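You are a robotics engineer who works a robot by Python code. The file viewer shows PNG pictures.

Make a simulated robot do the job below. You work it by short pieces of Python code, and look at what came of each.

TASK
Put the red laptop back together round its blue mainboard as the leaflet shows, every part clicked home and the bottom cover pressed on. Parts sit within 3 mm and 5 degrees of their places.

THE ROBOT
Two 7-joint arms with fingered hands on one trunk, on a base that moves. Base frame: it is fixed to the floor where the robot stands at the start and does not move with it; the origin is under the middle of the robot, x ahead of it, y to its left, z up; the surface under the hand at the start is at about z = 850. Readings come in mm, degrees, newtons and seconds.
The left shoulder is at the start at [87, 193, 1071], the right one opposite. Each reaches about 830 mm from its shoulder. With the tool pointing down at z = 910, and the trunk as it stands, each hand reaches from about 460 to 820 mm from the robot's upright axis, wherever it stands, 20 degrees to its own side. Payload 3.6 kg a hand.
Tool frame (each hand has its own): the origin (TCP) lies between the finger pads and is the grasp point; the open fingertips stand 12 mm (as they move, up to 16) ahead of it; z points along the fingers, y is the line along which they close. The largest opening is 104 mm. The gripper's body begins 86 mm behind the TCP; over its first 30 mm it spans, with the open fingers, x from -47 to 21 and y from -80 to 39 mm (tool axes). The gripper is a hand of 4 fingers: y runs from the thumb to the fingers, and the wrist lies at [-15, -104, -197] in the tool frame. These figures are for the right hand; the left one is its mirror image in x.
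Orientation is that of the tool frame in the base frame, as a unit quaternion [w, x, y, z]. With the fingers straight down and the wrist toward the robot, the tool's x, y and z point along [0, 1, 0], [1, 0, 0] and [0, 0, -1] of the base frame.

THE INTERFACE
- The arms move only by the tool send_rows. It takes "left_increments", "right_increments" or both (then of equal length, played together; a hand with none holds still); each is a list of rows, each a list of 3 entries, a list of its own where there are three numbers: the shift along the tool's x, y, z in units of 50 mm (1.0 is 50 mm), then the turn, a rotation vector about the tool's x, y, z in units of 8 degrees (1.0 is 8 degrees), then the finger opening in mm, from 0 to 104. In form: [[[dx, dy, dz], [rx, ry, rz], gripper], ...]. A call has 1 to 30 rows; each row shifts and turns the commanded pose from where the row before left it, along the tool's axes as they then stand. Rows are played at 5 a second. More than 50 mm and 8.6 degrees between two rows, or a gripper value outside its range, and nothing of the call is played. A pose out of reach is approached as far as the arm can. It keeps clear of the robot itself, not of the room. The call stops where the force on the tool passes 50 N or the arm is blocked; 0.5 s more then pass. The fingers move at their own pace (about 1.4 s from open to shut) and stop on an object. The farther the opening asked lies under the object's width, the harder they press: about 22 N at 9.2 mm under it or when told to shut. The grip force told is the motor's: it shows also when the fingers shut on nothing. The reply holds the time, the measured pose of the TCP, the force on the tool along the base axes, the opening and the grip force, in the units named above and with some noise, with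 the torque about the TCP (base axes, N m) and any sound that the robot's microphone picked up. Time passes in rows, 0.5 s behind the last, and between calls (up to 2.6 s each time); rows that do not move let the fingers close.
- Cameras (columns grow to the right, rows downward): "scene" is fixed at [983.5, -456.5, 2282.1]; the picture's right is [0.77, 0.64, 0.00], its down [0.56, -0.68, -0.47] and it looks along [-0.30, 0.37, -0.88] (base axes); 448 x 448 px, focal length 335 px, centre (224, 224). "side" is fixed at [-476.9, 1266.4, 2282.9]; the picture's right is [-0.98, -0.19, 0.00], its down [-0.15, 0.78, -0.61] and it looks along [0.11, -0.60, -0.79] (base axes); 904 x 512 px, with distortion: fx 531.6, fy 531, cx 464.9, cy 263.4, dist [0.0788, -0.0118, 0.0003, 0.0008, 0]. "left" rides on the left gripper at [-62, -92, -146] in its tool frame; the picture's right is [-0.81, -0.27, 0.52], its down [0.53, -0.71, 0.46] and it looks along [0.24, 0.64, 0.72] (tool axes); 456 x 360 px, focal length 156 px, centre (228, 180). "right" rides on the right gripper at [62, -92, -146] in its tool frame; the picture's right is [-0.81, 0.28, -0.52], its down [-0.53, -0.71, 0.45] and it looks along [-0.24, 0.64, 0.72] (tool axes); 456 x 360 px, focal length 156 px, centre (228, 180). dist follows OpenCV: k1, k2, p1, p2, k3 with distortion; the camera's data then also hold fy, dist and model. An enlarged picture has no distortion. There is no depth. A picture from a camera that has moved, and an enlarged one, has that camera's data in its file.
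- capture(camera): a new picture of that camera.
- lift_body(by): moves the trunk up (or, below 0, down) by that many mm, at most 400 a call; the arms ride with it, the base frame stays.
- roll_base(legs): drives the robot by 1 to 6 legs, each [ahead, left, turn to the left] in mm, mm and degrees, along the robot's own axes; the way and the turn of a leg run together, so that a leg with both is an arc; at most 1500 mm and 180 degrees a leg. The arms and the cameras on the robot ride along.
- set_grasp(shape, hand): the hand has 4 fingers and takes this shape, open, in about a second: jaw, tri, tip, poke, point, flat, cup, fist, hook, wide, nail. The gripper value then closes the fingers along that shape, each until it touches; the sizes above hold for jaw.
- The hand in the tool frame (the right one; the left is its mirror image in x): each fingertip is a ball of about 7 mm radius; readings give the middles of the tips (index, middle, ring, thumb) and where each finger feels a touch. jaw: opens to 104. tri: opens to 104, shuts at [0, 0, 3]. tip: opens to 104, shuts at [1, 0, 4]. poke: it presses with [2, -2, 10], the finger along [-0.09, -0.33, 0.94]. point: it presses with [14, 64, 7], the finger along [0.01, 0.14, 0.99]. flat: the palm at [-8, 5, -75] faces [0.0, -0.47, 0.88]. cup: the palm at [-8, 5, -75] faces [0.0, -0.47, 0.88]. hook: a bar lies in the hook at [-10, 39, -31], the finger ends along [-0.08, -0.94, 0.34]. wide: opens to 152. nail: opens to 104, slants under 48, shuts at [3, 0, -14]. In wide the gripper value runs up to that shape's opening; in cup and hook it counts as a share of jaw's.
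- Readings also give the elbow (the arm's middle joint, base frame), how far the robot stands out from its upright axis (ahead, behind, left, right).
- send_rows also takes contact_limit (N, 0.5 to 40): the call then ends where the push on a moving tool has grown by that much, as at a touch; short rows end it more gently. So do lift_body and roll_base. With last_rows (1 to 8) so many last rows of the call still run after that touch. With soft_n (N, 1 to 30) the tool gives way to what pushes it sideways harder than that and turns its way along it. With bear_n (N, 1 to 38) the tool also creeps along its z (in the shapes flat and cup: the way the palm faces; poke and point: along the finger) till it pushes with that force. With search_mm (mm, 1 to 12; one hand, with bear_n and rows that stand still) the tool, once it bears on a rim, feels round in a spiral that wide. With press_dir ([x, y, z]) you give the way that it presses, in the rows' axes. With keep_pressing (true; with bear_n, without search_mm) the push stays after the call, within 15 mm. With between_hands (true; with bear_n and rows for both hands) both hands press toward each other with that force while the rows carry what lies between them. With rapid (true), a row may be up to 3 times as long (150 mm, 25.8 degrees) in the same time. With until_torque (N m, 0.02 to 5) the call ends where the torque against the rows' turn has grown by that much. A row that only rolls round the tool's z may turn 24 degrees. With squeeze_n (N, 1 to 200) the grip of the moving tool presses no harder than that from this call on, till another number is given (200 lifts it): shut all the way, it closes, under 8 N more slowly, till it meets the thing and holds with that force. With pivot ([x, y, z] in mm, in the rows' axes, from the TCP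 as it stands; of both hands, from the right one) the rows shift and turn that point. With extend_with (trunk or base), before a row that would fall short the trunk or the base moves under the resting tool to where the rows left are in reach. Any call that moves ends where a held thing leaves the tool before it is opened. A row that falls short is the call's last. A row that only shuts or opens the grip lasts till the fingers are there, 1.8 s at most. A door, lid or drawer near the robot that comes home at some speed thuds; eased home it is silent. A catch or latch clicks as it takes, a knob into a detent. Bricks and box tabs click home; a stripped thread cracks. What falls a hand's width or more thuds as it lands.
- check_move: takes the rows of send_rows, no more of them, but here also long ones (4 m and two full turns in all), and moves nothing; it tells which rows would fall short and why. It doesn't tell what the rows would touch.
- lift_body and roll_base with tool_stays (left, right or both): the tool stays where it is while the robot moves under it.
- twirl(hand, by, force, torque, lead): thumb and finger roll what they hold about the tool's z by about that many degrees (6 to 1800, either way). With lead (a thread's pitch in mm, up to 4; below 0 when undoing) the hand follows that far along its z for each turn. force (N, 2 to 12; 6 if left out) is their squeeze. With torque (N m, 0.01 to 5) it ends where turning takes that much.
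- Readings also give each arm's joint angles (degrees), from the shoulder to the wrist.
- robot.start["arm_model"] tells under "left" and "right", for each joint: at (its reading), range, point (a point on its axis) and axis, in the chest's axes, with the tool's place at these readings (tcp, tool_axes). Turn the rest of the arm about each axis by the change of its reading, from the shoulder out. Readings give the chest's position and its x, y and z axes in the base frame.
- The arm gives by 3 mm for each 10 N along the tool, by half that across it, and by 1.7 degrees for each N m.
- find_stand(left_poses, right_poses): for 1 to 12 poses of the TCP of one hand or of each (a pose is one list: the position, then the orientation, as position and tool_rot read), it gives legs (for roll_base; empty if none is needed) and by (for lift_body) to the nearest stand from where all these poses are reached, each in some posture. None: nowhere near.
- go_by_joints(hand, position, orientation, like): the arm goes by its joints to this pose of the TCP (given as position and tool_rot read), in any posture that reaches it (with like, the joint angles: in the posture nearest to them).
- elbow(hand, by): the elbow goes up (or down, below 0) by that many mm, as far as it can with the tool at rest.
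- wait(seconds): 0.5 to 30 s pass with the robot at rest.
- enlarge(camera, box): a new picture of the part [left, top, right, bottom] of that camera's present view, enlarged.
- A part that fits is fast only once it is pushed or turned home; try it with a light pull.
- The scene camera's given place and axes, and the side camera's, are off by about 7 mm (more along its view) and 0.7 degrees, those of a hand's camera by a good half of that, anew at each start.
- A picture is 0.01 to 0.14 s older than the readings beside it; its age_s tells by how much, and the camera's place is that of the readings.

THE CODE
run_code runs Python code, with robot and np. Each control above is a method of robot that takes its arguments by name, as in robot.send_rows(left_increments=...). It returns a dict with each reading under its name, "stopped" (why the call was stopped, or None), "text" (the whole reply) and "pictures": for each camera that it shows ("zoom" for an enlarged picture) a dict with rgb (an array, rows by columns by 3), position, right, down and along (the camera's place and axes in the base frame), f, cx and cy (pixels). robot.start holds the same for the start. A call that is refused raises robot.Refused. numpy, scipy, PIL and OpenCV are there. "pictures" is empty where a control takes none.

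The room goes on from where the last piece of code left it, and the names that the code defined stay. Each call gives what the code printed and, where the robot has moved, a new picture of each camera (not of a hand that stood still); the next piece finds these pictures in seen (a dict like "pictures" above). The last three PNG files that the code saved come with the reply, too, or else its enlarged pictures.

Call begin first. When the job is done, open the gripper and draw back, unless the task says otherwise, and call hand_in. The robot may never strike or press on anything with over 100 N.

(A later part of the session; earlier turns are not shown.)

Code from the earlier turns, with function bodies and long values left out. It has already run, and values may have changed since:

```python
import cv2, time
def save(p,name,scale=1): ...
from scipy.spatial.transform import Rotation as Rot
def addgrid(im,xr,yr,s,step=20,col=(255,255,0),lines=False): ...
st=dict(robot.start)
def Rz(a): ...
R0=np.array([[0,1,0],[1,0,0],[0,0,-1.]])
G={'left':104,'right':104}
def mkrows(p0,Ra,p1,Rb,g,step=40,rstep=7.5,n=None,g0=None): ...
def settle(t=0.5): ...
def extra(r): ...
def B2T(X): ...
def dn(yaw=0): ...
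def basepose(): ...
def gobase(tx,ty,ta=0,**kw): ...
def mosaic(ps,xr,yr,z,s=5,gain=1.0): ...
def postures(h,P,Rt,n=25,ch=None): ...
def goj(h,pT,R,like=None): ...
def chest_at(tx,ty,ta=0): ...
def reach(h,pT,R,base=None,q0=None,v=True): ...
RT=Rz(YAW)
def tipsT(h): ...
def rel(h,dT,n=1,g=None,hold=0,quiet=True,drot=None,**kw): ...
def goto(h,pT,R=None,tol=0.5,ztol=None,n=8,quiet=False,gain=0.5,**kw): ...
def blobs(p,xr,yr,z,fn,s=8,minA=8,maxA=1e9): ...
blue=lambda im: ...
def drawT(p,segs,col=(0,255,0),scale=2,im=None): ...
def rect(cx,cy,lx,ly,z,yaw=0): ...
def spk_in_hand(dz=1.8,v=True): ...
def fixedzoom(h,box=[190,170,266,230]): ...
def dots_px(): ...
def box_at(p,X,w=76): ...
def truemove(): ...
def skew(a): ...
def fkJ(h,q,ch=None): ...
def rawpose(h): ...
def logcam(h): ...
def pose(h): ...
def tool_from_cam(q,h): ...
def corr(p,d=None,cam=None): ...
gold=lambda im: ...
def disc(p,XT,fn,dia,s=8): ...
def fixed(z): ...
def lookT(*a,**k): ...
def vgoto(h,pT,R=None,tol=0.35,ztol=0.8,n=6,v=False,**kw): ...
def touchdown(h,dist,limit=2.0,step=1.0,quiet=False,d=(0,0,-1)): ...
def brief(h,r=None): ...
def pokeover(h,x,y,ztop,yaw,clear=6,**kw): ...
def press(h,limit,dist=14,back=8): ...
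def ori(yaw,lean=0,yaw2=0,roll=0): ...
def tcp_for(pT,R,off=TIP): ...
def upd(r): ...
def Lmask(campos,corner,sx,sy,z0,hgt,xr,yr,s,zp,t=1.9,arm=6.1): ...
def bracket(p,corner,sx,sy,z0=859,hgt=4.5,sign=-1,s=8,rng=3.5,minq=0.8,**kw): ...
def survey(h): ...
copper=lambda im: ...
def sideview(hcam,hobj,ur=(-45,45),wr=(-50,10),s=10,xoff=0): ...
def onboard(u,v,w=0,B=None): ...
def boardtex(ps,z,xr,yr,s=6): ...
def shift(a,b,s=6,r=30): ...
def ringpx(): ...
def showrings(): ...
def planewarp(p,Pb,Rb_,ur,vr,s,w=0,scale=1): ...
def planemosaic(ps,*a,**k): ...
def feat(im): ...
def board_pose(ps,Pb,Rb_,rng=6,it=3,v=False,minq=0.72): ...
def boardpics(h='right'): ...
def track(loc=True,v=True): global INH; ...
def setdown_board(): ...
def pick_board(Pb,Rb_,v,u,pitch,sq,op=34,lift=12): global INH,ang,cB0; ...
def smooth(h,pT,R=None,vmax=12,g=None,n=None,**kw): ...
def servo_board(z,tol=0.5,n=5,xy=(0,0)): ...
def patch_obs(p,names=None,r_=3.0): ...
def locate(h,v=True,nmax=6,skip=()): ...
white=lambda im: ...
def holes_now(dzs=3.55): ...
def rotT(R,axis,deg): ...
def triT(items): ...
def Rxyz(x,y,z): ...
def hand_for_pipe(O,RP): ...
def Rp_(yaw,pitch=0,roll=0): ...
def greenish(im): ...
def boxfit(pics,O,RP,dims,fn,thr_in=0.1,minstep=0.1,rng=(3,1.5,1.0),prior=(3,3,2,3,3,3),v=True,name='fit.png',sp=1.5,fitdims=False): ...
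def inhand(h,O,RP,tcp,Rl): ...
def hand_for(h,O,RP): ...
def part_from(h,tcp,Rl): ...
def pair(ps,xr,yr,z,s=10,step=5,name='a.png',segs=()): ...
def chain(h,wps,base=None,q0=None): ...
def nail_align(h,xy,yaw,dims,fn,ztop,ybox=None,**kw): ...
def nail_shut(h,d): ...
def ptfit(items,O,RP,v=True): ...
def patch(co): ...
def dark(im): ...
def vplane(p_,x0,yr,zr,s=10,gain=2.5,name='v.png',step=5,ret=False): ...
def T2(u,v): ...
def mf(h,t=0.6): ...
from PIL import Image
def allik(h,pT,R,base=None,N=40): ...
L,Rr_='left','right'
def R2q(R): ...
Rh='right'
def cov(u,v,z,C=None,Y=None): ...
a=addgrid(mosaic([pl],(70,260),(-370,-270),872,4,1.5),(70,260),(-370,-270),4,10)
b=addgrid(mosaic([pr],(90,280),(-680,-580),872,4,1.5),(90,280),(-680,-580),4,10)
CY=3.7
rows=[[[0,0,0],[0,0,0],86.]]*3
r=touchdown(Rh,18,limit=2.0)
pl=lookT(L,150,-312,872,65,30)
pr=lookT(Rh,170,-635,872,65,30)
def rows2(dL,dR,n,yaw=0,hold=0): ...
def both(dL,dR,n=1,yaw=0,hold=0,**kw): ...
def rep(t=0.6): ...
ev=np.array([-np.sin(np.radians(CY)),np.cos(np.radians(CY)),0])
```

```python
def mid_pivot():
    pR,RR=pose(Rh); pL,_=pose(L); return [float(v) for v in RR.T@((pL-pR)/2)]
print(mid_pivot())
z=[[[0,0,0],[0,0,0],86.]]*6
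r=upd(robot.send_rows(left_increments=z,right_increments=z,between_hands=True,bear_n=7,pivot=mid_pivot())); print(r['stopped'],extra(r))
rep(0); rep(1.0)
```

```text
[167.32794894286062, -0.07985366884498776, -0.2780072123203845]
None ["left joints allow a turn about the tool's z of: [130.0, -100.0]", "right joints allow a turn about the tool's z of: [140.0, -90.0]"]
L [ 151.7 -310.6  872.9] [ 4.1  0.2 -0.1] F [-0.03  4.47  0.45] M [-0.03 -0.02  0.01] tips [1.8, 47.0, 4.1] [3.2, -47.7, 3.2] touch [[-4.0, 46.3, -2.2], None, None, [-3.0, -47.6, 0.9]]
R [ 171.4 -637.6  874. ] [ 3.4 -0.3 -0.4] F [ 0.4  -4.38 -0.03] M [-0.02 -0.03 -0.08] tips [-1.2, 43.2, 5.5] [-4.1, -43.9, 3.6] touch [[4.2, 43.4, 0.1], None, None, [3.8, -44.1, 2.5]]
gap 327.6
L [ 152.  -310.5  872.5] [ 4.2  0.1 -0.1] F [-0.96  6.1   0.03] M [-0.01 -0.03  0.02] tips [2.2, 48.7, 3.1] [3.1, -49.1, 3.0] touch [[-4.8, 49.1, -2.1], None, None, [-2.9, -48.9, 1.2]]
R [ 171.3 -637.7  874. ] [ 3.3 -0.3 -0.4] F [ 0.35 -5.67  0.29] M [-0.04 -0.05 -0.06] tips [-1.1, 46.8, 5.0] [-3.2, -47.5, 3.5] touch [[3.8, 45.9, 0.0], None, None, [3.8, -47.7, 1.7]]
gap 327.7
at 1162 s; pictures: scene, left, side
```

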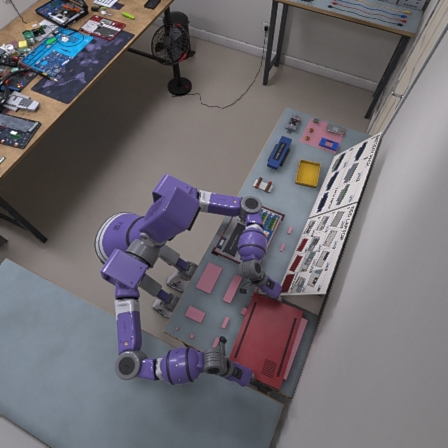

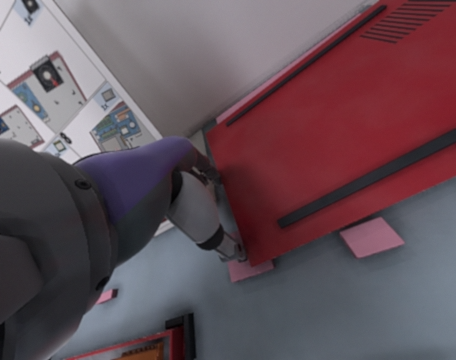

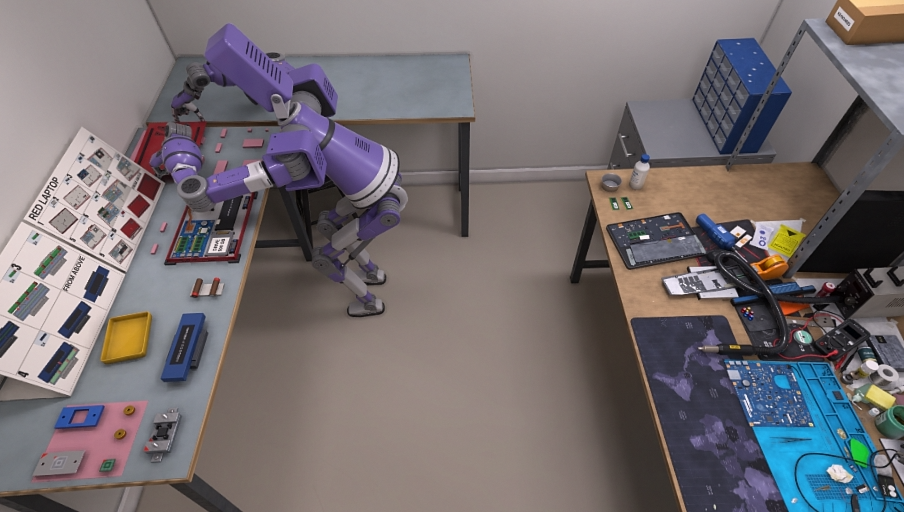

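```python
print(st['left_opening'],st['right_opening'],st['left_finger_force'],st['right_finger_force'])
z=[[[0,0,0],[0,0,0],86.]]*8
r=upd(robot.send_rows(left_increments=z,right_increments=z,between_hands=True,bear_n=9,pivot=mid_pivot())); print(r['stopped'])
rep(0); rep(1.0); print(st['left_opening'],st['right_opening'],st['left_finger_force'],st['right_finger_force'])
```

```text
82.8 86.9 0.4 2.5
None
L [ 152.  -311.3  872.4] [4.3 0.1 0. ] F [-0.74  7.99  0.23] M [ 0.02 -0.06  0.04] tips [2.3, 49.3, 3.6] [4.0, -49.5, 3.0] touch [[-4.1, 48.8, -2.1], None, None, [-1.4, -49.6, 1.2]]
R [ 171.7 -636.2  873.8] [ 3.1 -0.2 -0.5] F [ 0.62 -8.05  0.07] M [-0.01 -0.02 -0.12] tips [-2.8, 46.5, 4.1] [-2.8, -47.4, 2.8] touch [[2.6, 46.7, -0.3], None, None, [1.8, -46.8, 1.6]]
gap 325.5
L [ 152.  -311.3  872.4] [4.3 0.1 0. ] F [-0.58  8.52 -0.14] M [-0.01 -0.05  0.05] tips [2.3, 49.3, 3.6] [4.0, -49.5, 3.0] touch [[-4.1, 49.2, -1.1], None, None, [-1.6, -49.5, 1.8]]
R [ 171.5 -636.3  873.7] [ 3.1 -0.2 -0.5] F [ 0.39 -8.72  0.34] M [ 0.02  0.03 -0.11] tips [-2.8, 46.5, 4.1] [-3.6, -49.1, 2.7] touch [[2.7, 47.9, -0.1], None, None, [1.6, -47.8, 0.1]]
gap 325.6
82.9 84.5 0.3 0.6
at 1165 s; pictures: scene, side
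```

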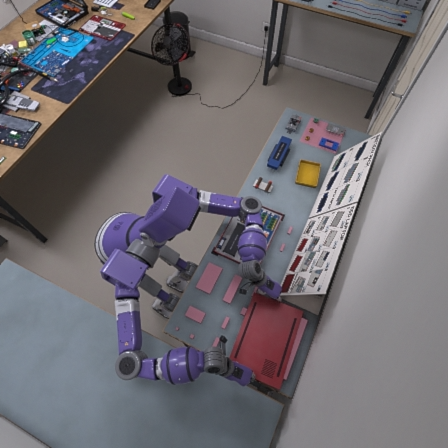

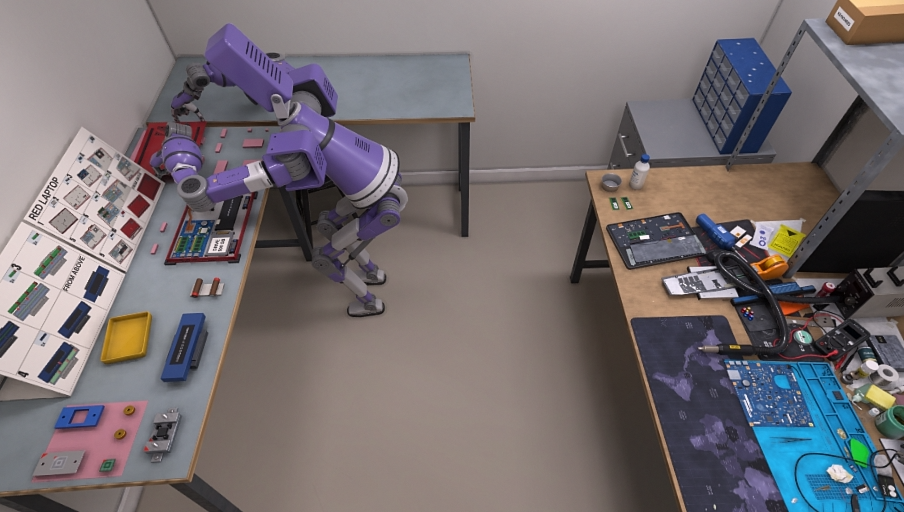

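```python
def fin():
    print([ (st[hh+'_opening'],st[hh+'_finger_force'],st[hh+'_fingertips'][0][1],st[hh+'_fingertips'][3][1], [t[2] if t else None for t in (st.get(hh+'_touch') or [None]*4)][::3]) for hh in (L,Rh)])
for i in range(6):
    settle(0.7); fin()
rep(0)
```

```text
[(82.9, 0.6, 49.3, -49.5, [-2.1, 1.0]), (85.0, 0.5, 46.5, -49.1, [0.1, 0.7])]
[(82.9, 0.3, 49.3, -49.5, [-2.6, 1.0]), (85.0, 0.5, 46.5, -49.1, [-0.6, 0.2])]
[(82.9, 0.3, 49.3, -49.5, [-1.5, 1.0]), (85.0, 0.5, 46.5, -49.1, [0.1, 1.2])]
[(82.9, 0.4, 49.3, -49.5, [-2.3, 2.0]), (85.0, 0.4, 46.5, -49.1, [-0.3, 1.3])]
[(82.9, 0.3, 49.3, -49.5, [-1.9, 1.2]), (85.0, 0.0, 46.5, -49.1, [-0.4, 0.9])]
[(82.9, 0.0, 49.3, -49.5, [-1.6, 0.6]), (85.0, 0.6, 46.5, -49.1, [0.4, 0.8])]
L [ 152.  -311.3  872.4] [4.3 0.1 0. ] F [-0.81  8.59  0.12] M [-0.   -0.06  0.03] tips [2.3, 49.3, 3.6] [4.0, -49.5, 3.0] touch [[-4.0, 49.4, -1.6], None, None, [-2.6, -49.2, 0.6]]
R [ 171.6 -636.4  873.7] [ 3.1 -0.2 -0.5] F [ 0.59 -8.69  0.1 ] M [ 0.02 -0.04 -0.06] tips [-2.8, 46.5, 4.1] [-3.6, -49.1, 2.7] touch [[2.7, 47.8, 0.4], None, None, [2.6, -47.5, 0.8]]
gap 325.6
at 1169 s; pictures: scene, side
```

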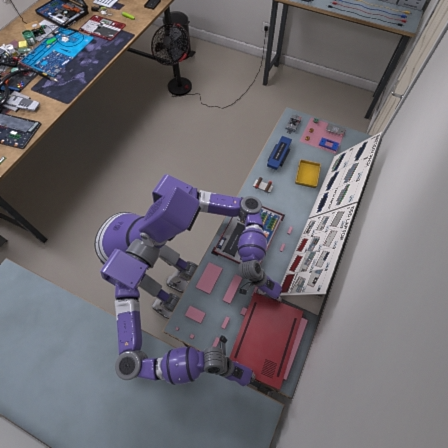

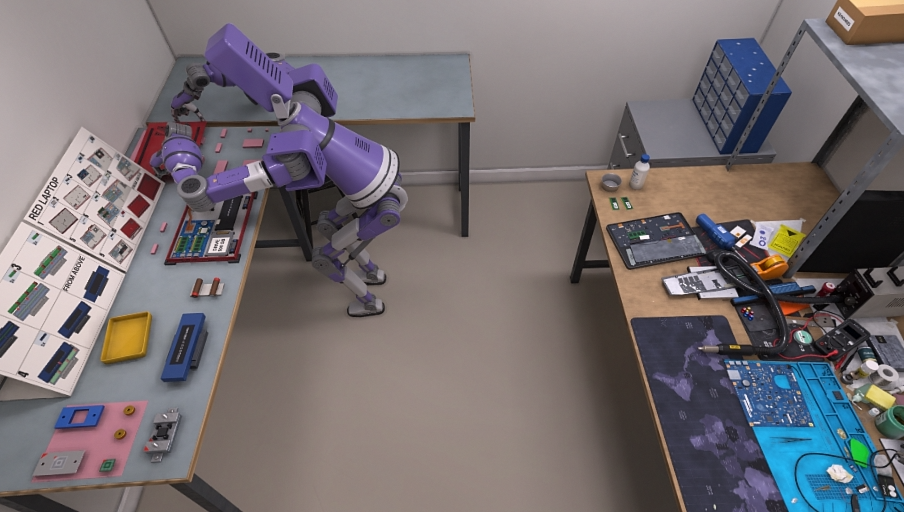

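```python
def carry(d,n,F=9,yaw=0,hold=1,**kw):
    return both(d,d,n=n,hold=hold,between_hands=True,bear_n=F,pivot=mid_pivot(),**kw)
r=carry((0,0,9),6); rep(0); fin()
for i in range(3):
    settle(1.0); fin()
rep(1.0)
pl=lookT(L,150,-312,880,65,30); pr=lookT(Rh,170,-635,880,65,30)
Image.fromarray(np.hstack([pl['rgb'],pr['rgb']])).save('a.png')
```

```text
L [ 151.7 -312.   881. ] [4.3 0.3 0. ] F [-0.51  8.43 -1.2 ] M [0.02 0.03 0.03] tips [2.3, 49.3, 3.6] [4.0, -49.5, 3.0] touch [[-2.8, 49.1, -1.4], None, None, [-1.6, -49.7, 1.0]]
R [ 171.3 -636.   882.1] [ 3.1 -0.1 -0.6] F [ 1.29 -8.61 -0.5 ] M [-0.06  0.06 -0.1 ] tips [-2.9, 48.5, 3.9] [-3.6, -49.1, 2.7] touch [[2.8, 47.9, 1.2], None, None, [1.8, -47.8, 1.1]]
gap 324.6
[(82.9, 0.2, 49.3, -49.5, [-1.4, 1.0]), (85.1, 0.6, 48.5, -49.1, [1.2, 1.1])]
[(82.9, 0.5, 49.3, -49.5, [-1.4, 1.6]), (85.1, 0.3, 48.5, -49.1, [1.3, 0.9])]
[(82.9, 0.3, 49.3, -49.5, [-0.2, 0.8]), (85.1, 0.6, 48.5, -49.1, [0.5, 1.2])]
[(82.9, 0.4, 49.3, -49.5, [-1.0, 0.2]), (85.1, 0.6, 48.5, -49.1, [0.4, 1.4])]
L [ 151.2 -311.8  881.2] [4.3 0.3 0. ] F [-0.51  8.07 -0.79] M [0.01 0.03 0.12] tips [2.3, 49.3, 3.6] [4.0, -49.5, 3.0] touch [[-2.6, 49.0, -0.7], None, None, [-1.8, -49.1, 0.6]]
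R [ 171.2 -635.8  882. ] [ 3.1 -0.1 -0.6] F [ 0.28 -8.68 -0.88] M [ 0.01  0.05 -0.14] tips [-2.9, 48.5, 3.9] [-3.6, -49.1, 2.7] touch [[4.0, 46.9, 1.6], None, None, [1.6, -47.7, 1.0]]
gap 324.5
at 1175 s; pictures: scene, right, left, side, a.png
```

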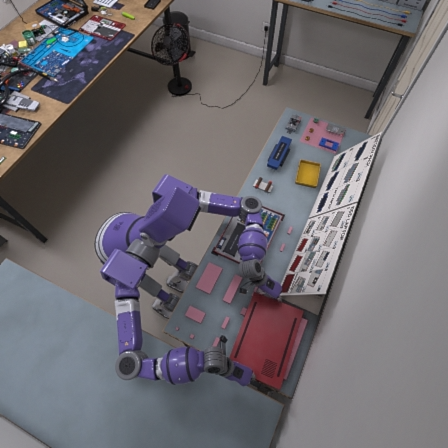

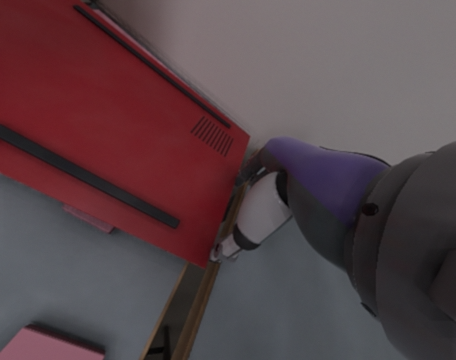

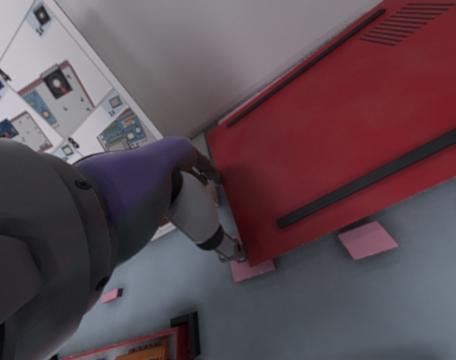

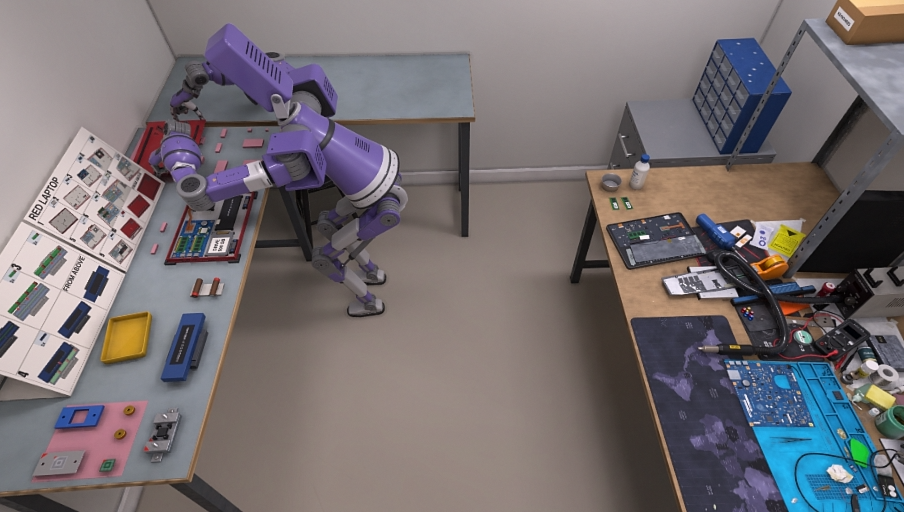

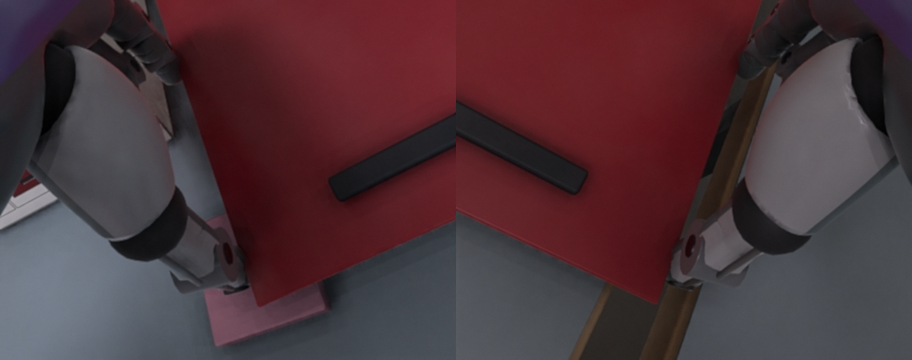

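```python
def tavg(n=6):
    a=[]
    for i in range(n):
        settle(0.5); a.append([[ (t[2] if t else np.nan) for t in (st.get(hh+'_touch') or [None]*4)][::3] for hh in (L,Rh)])
    return np.round(np.nanmean(a,0),2)
def farz():
    out=[]
    for hh,box in ((L,[180,70,300,170]),(Rh,[170,80,290,180])):
        out.append(robot.enlarge(camera=hh,box=box)['pictures']['zoom']['rgb'])
    return out
A0=farz(); print(tavg())
settle(15)
A1=farz(); print(tavg())
for a,b in zip(A0,A1):
    ga=cv2.cvtColor(a,cv2.COLOR_RGB2GRAY).astype(np.float32); gb=cv2.cvtColor(b,cv2.COLOR_RGB2GRAY).astype(np.float32)
    print(a.shape,cv2.phaseCorrelate(ga,gb))
Image.fromarray(np.vstack([np.hstack(A0),np.hstack(A1)])).save('a.png')
```

```text
[[-1.25  1.13]
 [ 1.1   0.9 ]]
[[-0.93  0.9 ]
 [ 1.08  0.95]]
(360, 456, 3) ((-0.005957446854239379, 0.019518220120431806), 1.0121877027440953)
(360, 456, 3) ((-0.01051035400465139, -0.005055778690092438), 1.037765084725839)
at 1196 s; pictures: scene, side, a.png
```

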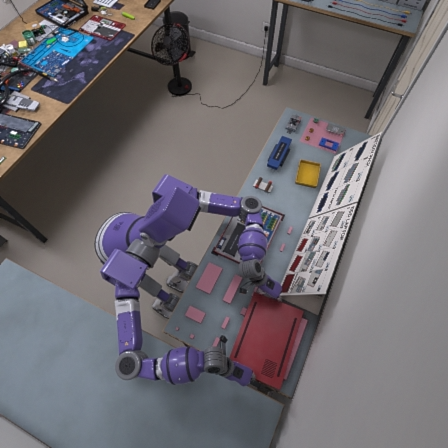

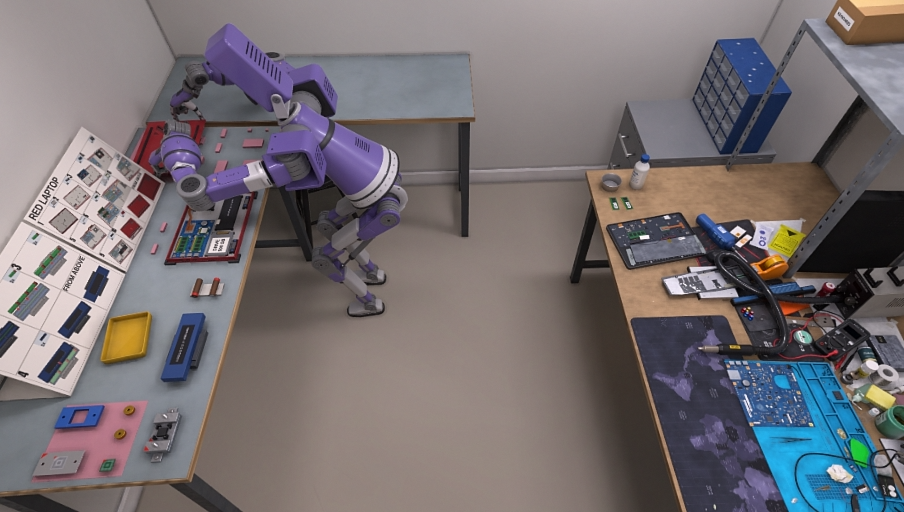

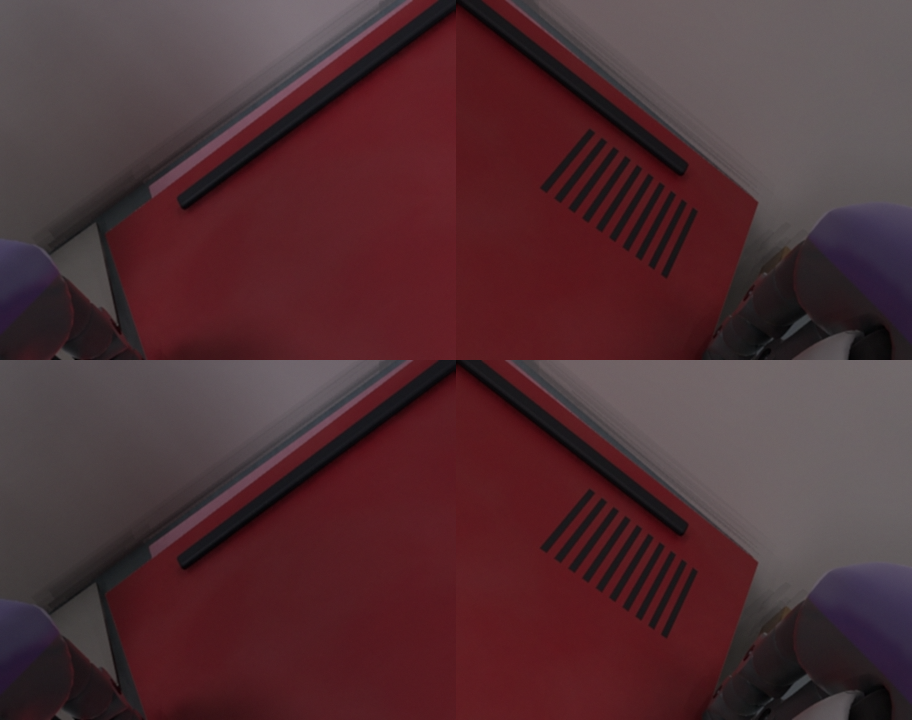

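```python
r=carry((0,0,14),7); rep(0)
sp=robot.capture(camera='side')['pictures']['side']
C0=np.array(sp['position']); 
for px in ((587,172),(617,280),(668,490)):
    x=(px[0]-sp['cx'])/sp['f']; y=(px[1]-sp['cy'])/sp['f']; d=np.array(sp['along'])+x*np.array(sp['right'])+y*np.array(sp['down'])
    print('bench edge',np.round(B2T(C0+d*(800-C0[2])/d[2])))
print(st['stands out'],basepose())
r=gobase(-560,-339.8,0.25); rep(0); fin()
```

```text
L [ 151.1 -312.1  894.4] [4.3 0.3 0.1] F [-0.73  8.38 -1.6 ] M [-0.04  0.04  0.04] tips [2.3, 49.3, 3.6] [4.0, -49.5, 3.0] touch [[-2.9, 48.9, -0.7], None, None, [-1.9, -48.9, 0.8]]
R [ 171.1 -636.4  896.7] [ 3.1 -0.1 -0.5] F [-0.23 -9.39 -0.6 ] M [-0.03  0.02 -0.1 ] tips [-2.9, 48.5, 3.9] [-3.6, -49.1, 2.7] touch [[2.3, 47.7, 0.5], None, None, [1.9, -48.1, 0.9]]
gap 324.8
bench edge [-1443.  -331.   800.]
bench edge [-1448.   212.   800.]
bench edge [-1435.   900.   800.]
[675.0, 285.0, 360.0, 522.0] (array([-449.16, -339.82]), 0.25)
base (array([-556.03, -338.97]), 0.049999999999998934) None [] [675.0, 285.0, 360.0, 522.0]
L [  41.  -312.7  895.5] [4.2 0.2 0. ] F [-1.35  9.24 -0.9 ] M [-0.02  0.03  0.05] tips [2.3, 49.3, 3.6] [4.0, -49.5, 3.0] touch [[-3.0, 49.7, -0.7], None, None, [-2.2, -48.7, 1.0]]
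R [  59.7 -636.2  895. ] [ 2.9 -0.1 -0.5] F [ 0.54 -8.75 -1.  ] M [-0.02  0.05 -0.14] tips [-2.9, 48.5, 3.9] [-3.6, -49.1, 2.7] touch [[2.4, 48.5, 0.5], None, None, [2.0, -47.6, 1.0]]
gap 324.0
[(82.9, 0.4, 49.3, -49.5, [-0.7, 1.0]), (85.1, 0.2, 48.5, -49.1, [0.5, 1.0])]
at 1199 s; pictures: scene, right, left, side
```

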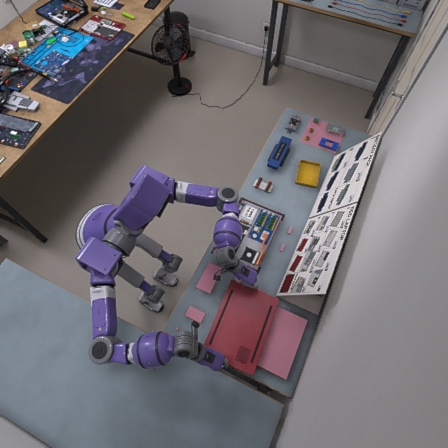

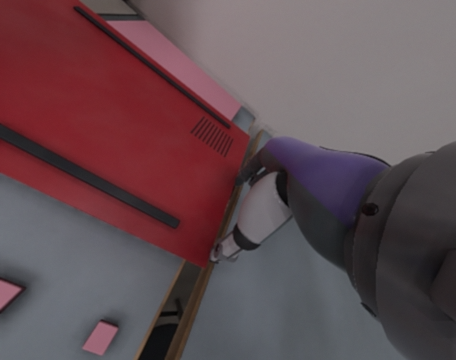

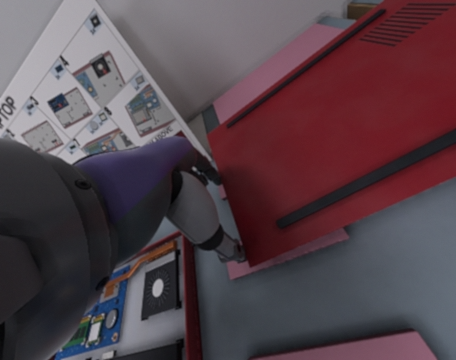

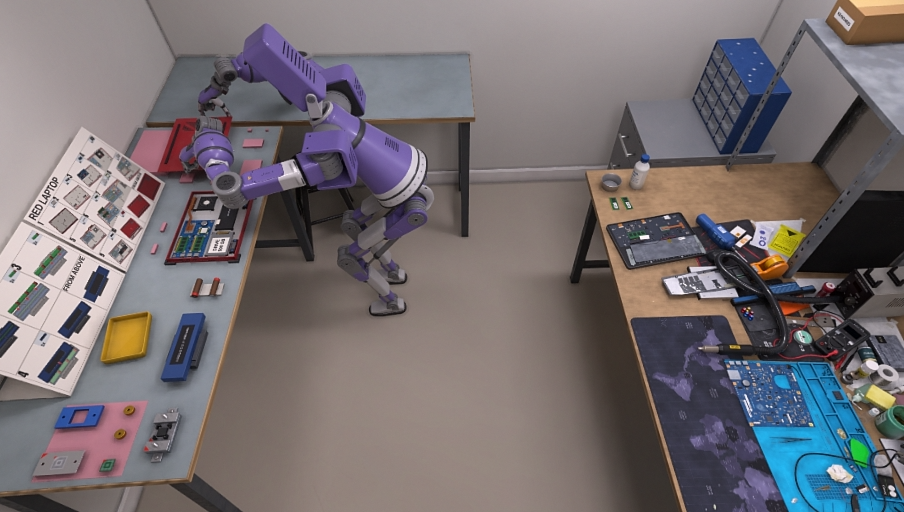

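```python
r=gobase(-700,-339,0.05); rep(0); fin()
r=carry((0,0,8),5); rep(0)
kw=rows2((0,0,0),(0,0,0),6,yaw=-3.5,hold=1)
r=upd(robot.send_rows(**kw,between_hands=True,bear_n=9,pivot=mid_pivot())); print(r['stopped']); rep(0.6); fin()
```

```text
base (array([-699.77, -337.78]), 0.25) None [] [675.0, 285.0, 360.0, 522.0]
L [-103.5 -310.7  894.8] [4.3 0.2 0.1] F [-1.32  8.93 -1.1 ] M [0.   0.01 0.05] tips [2.3, 49.3, 3.6] [4.0, -49.5, 3.0] touch [[-2.9, 49.0, -0.3], None, None, [-1.9, -49.1, 1.0]]
R [ -84.  -634.8  896.1] [ 3.2 -0.1 -0.5] F [ 0.89 -9.44 -0.3 ] M [-0.    0.03 -0.12] tips [-2.9, 48.5, 3.9] [-3.6, -49.1, 2.7] touch [[2.1, 48.0, 2.1], None, None, [1.9, -48.4, 1.1]]
gap 324.8
[(82.9, 0.5, 49.3, -49.5, [-0.3, 1.0]), (85.1, 0.6, 48.5, -49.1, [2.1, 1.1])]
L [-103.2 -310.1  903.2] [4.4 0.2 0.1] F [-0.55  7.83 -0.2 ] M [0.   0.02 0.03] tips [2.3, 49.3, 3.6] [5.2, -49.2, 2.7] touch [[-2.1, 48.9, -0.1], None, None, [-1.5, -48.6, 1.2]]
R [ -83.8 -634.4  904.5] [ 3.2 -0.1 -0.6] F [ 1.44 -8.85 -0.4 ] M [-0.    0.04 -0.07] tips [-2.9, 48.5, 3.9] [-3.6, -49.1, 2.7] touch [[2.0, 48.6, 2.3], None, None, [2.0, -48.5, 1.4]]
gap 324.9
None
L [ -94.3 -310.3  902.5] [1.  0.3 0.2] F [-0.37  8.7  -0.88] M [-0.02  0.01  0.02] tips [2.3, 49.3, 3.6] [5.2, -49.2, 2.7] touch [[-3.3, 48.5, 0.2], None, None, [-1.8, -49.0, 0.7]]
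R [ -92.9 -635.   903.1] [-0.2  0.2 -0.3] F [ 0.17 -8.97 -1.15] M [-0.02  0.06 -0.07] tips [-2.9, 48.5, 3.9] [-5.6, -48.0, 2.9] touch [[2.1, 47.9, 1.9], None, None, [2.3, -49.2, 1.2]]
gap 324.7
[(83.0, 0.1, 49.3, -49.2, [0.2, 0.7]), (85.1, 0.2, 48.5, -48.0, [1.9, 1.2])]
at 1205 s; pictures: scene, right, left, side
```

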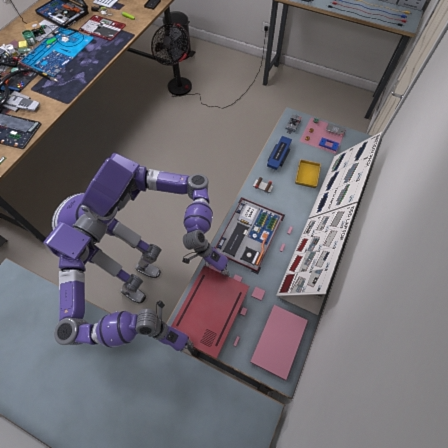

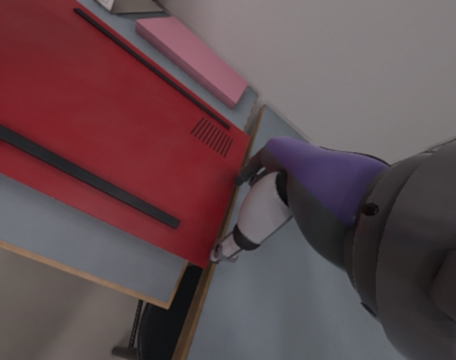

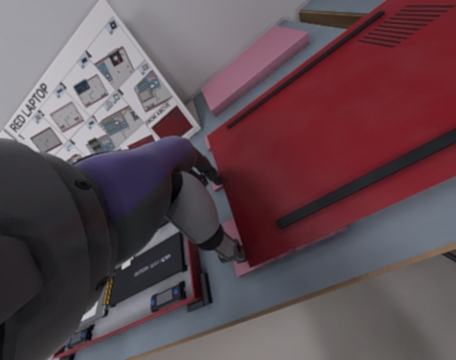

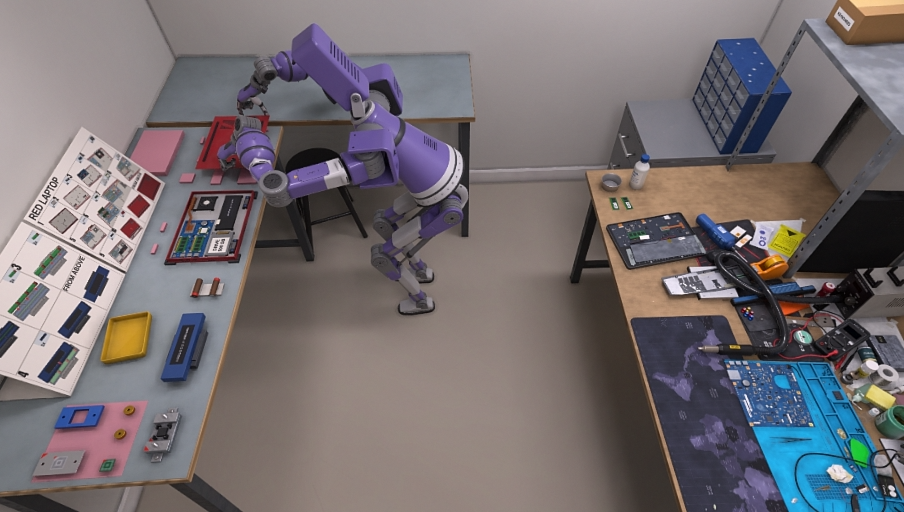

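```python
bx,by=basepose()[0]
r=gobase(bx,by+200,0.25); rep(0); print(tavg(3))
t=tavg(1)
if np.all(np.isfinite(t)) and t[:,0].max()<4.5:
    bx2,by2=basepose()[0]; m=(B2T(pose(L)[0])+B2T(pose(Rh)[0]))/2
    r=gobase(bx2+(-94-m[0]),by2+(-63-m[1]),0.25); rep(0); print(tavg(3))
```

```text
base (array([-700.16, -147.68]), 0.25) None [] [668.0, 285.0, 362.0, 526.0]
L [ -94.  -116.1  903. ] [0.8 0.4 0.2] F [ 0.11  8.9  -0.9 ] M [0.03 0.03 0.  ] tips [2.3, 49.3, 3.6] [5.2, -49.2, 2.7] touch [[-3.5, 48.9, 0.4], None, None, [-1.5, -48.6, 1.0]]
R [ -94.  -440.3  902.7] [-0.4  0.2 -0.3] F [ 0.74 -9.2   0.3 ] M [-0.01  0.04 -0.12] tips [-2.9, 48.5, 3.9] [-5.6, -48.0, 2.9] touch [[1.5, 48.2, 2.8], None, None, [2.6, -48.7, 1.5]]
gap 324.2
[[-0.2   0.87]
 [ 1.7   0.53]]
base (array([-705.05,   73.02]), -0.05000000000000071) None [] [668.0, 285.0, 363.0, 525.0]
L [-93.   98.  903.3] [0.7 0.4 0.1] F [ 0.26  9.08 -0.5 ] M [0.02 0.05 0.02] tips [2.3, 49.3, 3.6] [5.2, -49.2, 2.7] touch [[-3.1, 48.6, 1.1], None, None, [-2.2, -48.8, 1.0]]
R [ -93.9 -225.4  903. ] [-0.5  0.3 -0.3] F [-1.04 -8.9  -1.7 ] M [-0.02  0.08 -0.1 ] tips [-2.9, 48.5, 3.9] [-5.6, -48.0, 2.9] touch [[2.6, 47.9, 1.7], None, None, [2.2, -48.9, 0.3]]
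gap 323.4
[[0.5  1.07]
 [1.87 1.07]]
at 1214 s; pictures: scene, right, left, side
```

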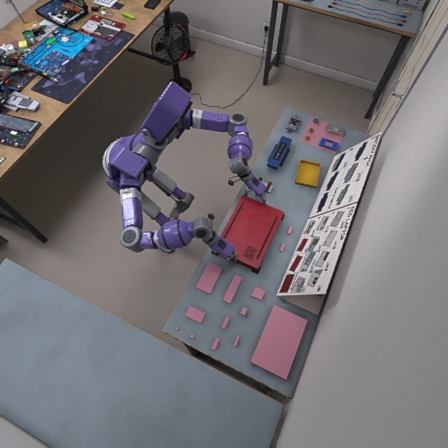

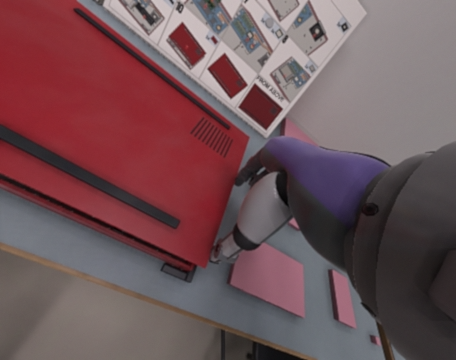

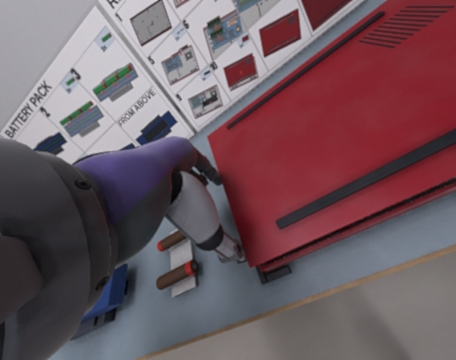

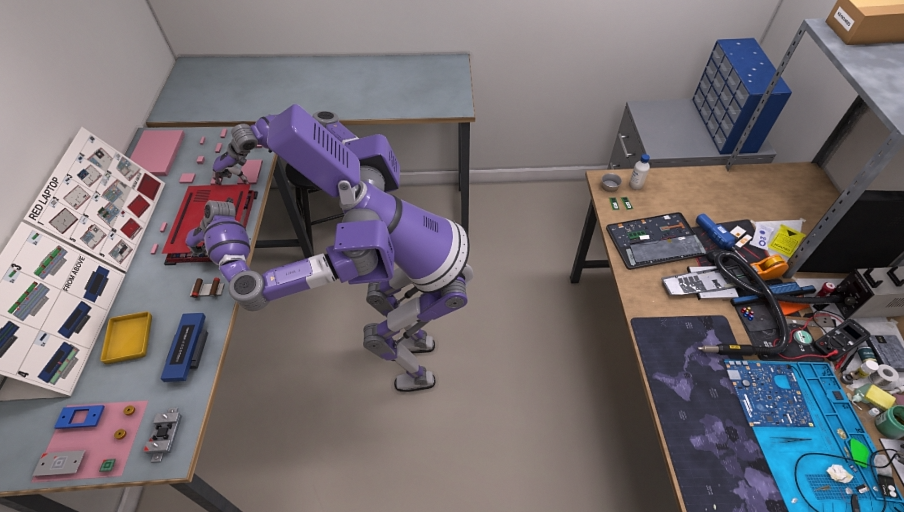

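```python
r=carry((0,0,-12),8); rep(0.5)
def corners(name='a.png',zc=None,zs=873):
    zc=(B2T(pose(L)[0])[2]+B2T(pose(Rh)[0])[2])/2-0.3 if zc is None else zc
    pl=lookT(L,-155,90,878,30,30); pr=lookT(Rh,-155,-216,878,30,30)
    rows=[]
    for z in (zc,zs):
        a=addgrid(mosaic([pl],(-180,-135),(60,120),z,9,1.8),(-180,-135),(60,120),9,5)
        b=addgrid(mosaic([pr],(-180,-135),(-246,-186),z,9,1.8),(-180,-135),(-246,-186),9,5)
        rows.append(np.hstack([a,b]))
    Image.fromarray(np.vstack(rows)).save(name); print('zc',zc); return pl,pr
pl,pr=corners()
Image.fromarray(np.hstack([pl['rgb'],pr['rgb']])).save('b.png')
```

```text
L [-92.8  98.5 891.9] [0.8 0.3 0. ] F [-0.47  8.9  -0.84] M [-0.01  0.03  0.03] tips [2.3, 49.3, 3.6] [5.2, -49.2, 2.7] touch [[-3.5, 49.2, 0.9], None, None, [-1.7, -49.1, 1.4]]
R [ -93.9 -226.2  892.2] [-0.5  0.2 -0.3] F [ 0.21 -8.91 -0.66] M [ 0.    0.05 -0.06] tips [-2.9, 48.5, 3.9] [-4.6, -49.3, 3.3] touch [[1.7, 47.9, 3.0], None, None, [2.2, -48.8, 1.2]]
gap 324.7
zc 891.7636690829511
at 1216 s; pictures: scene, right, left, side, a.png, b.png
```

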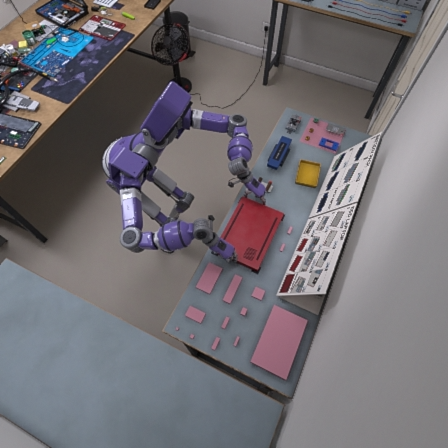

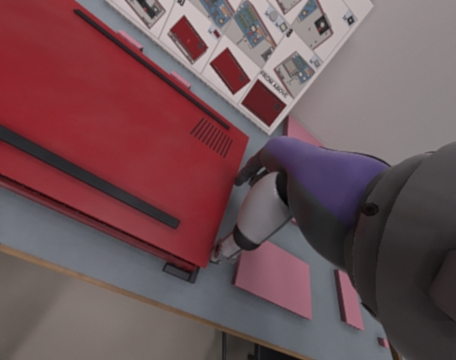

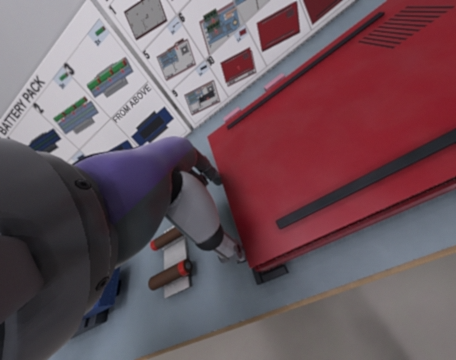

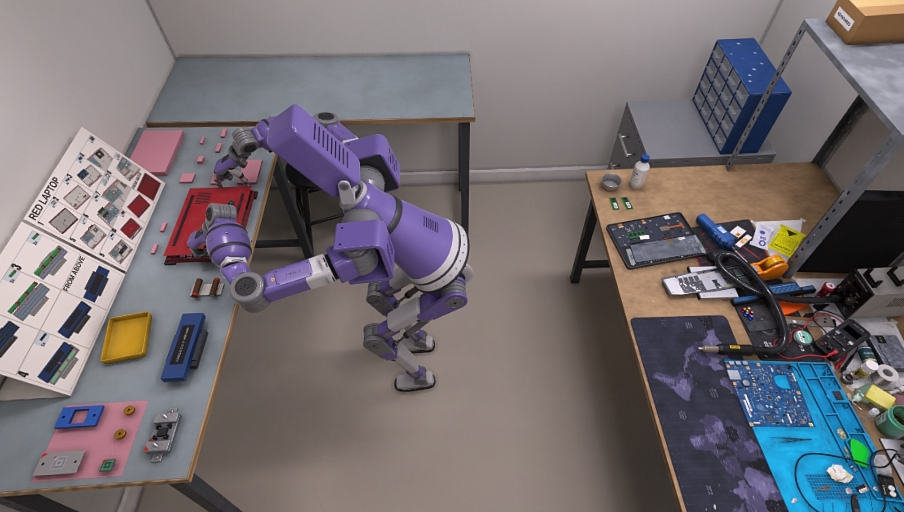

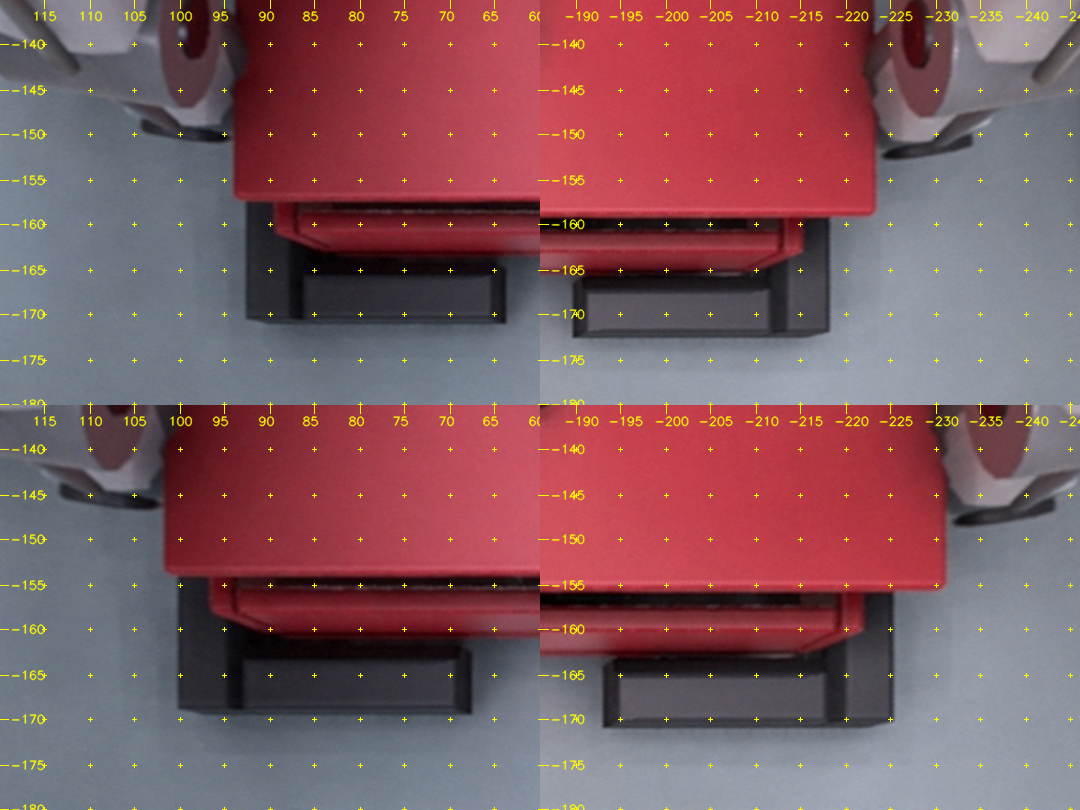

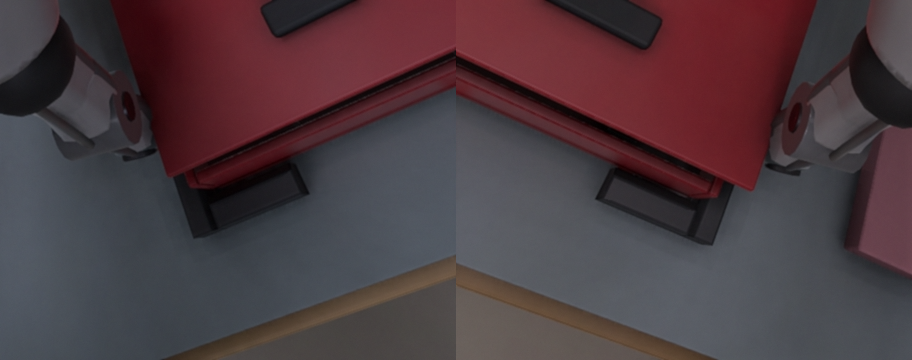

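```python
r=carry((-1.3,2.0,-6),6); rep(0.5)
pl,pr=corners(zc=None)
```

```text
L [-94.   99.5 885.3] [0.7 0.3 0.1] F [-0.15  8.88 -0.92] M [0.01 0.03 0.  ] tips [2.3, 49.3, 3.6] [5.2, -49.2, 2.7] touch [[-2.8, 49.1, 1.9], None, None, [-0.7, -49.0, 1.1]]
R [ -94.1 -223.4  885.2] [-0.4  0.2 -0.4] F [ 0.16 -9.12 -0.65] M [ 0.    0.09 -0.1 ] tips [-2.9, 48.5, 3.9] [-4.6, -49.3, 3.3] touch [[2.2, 47.6, 2.9], None, None, [1.2, -49.4, 3.1]]
gap 322.8
zc 884.97622493127
at 1219 s; pictures: scene, right, left, side, a.png
```

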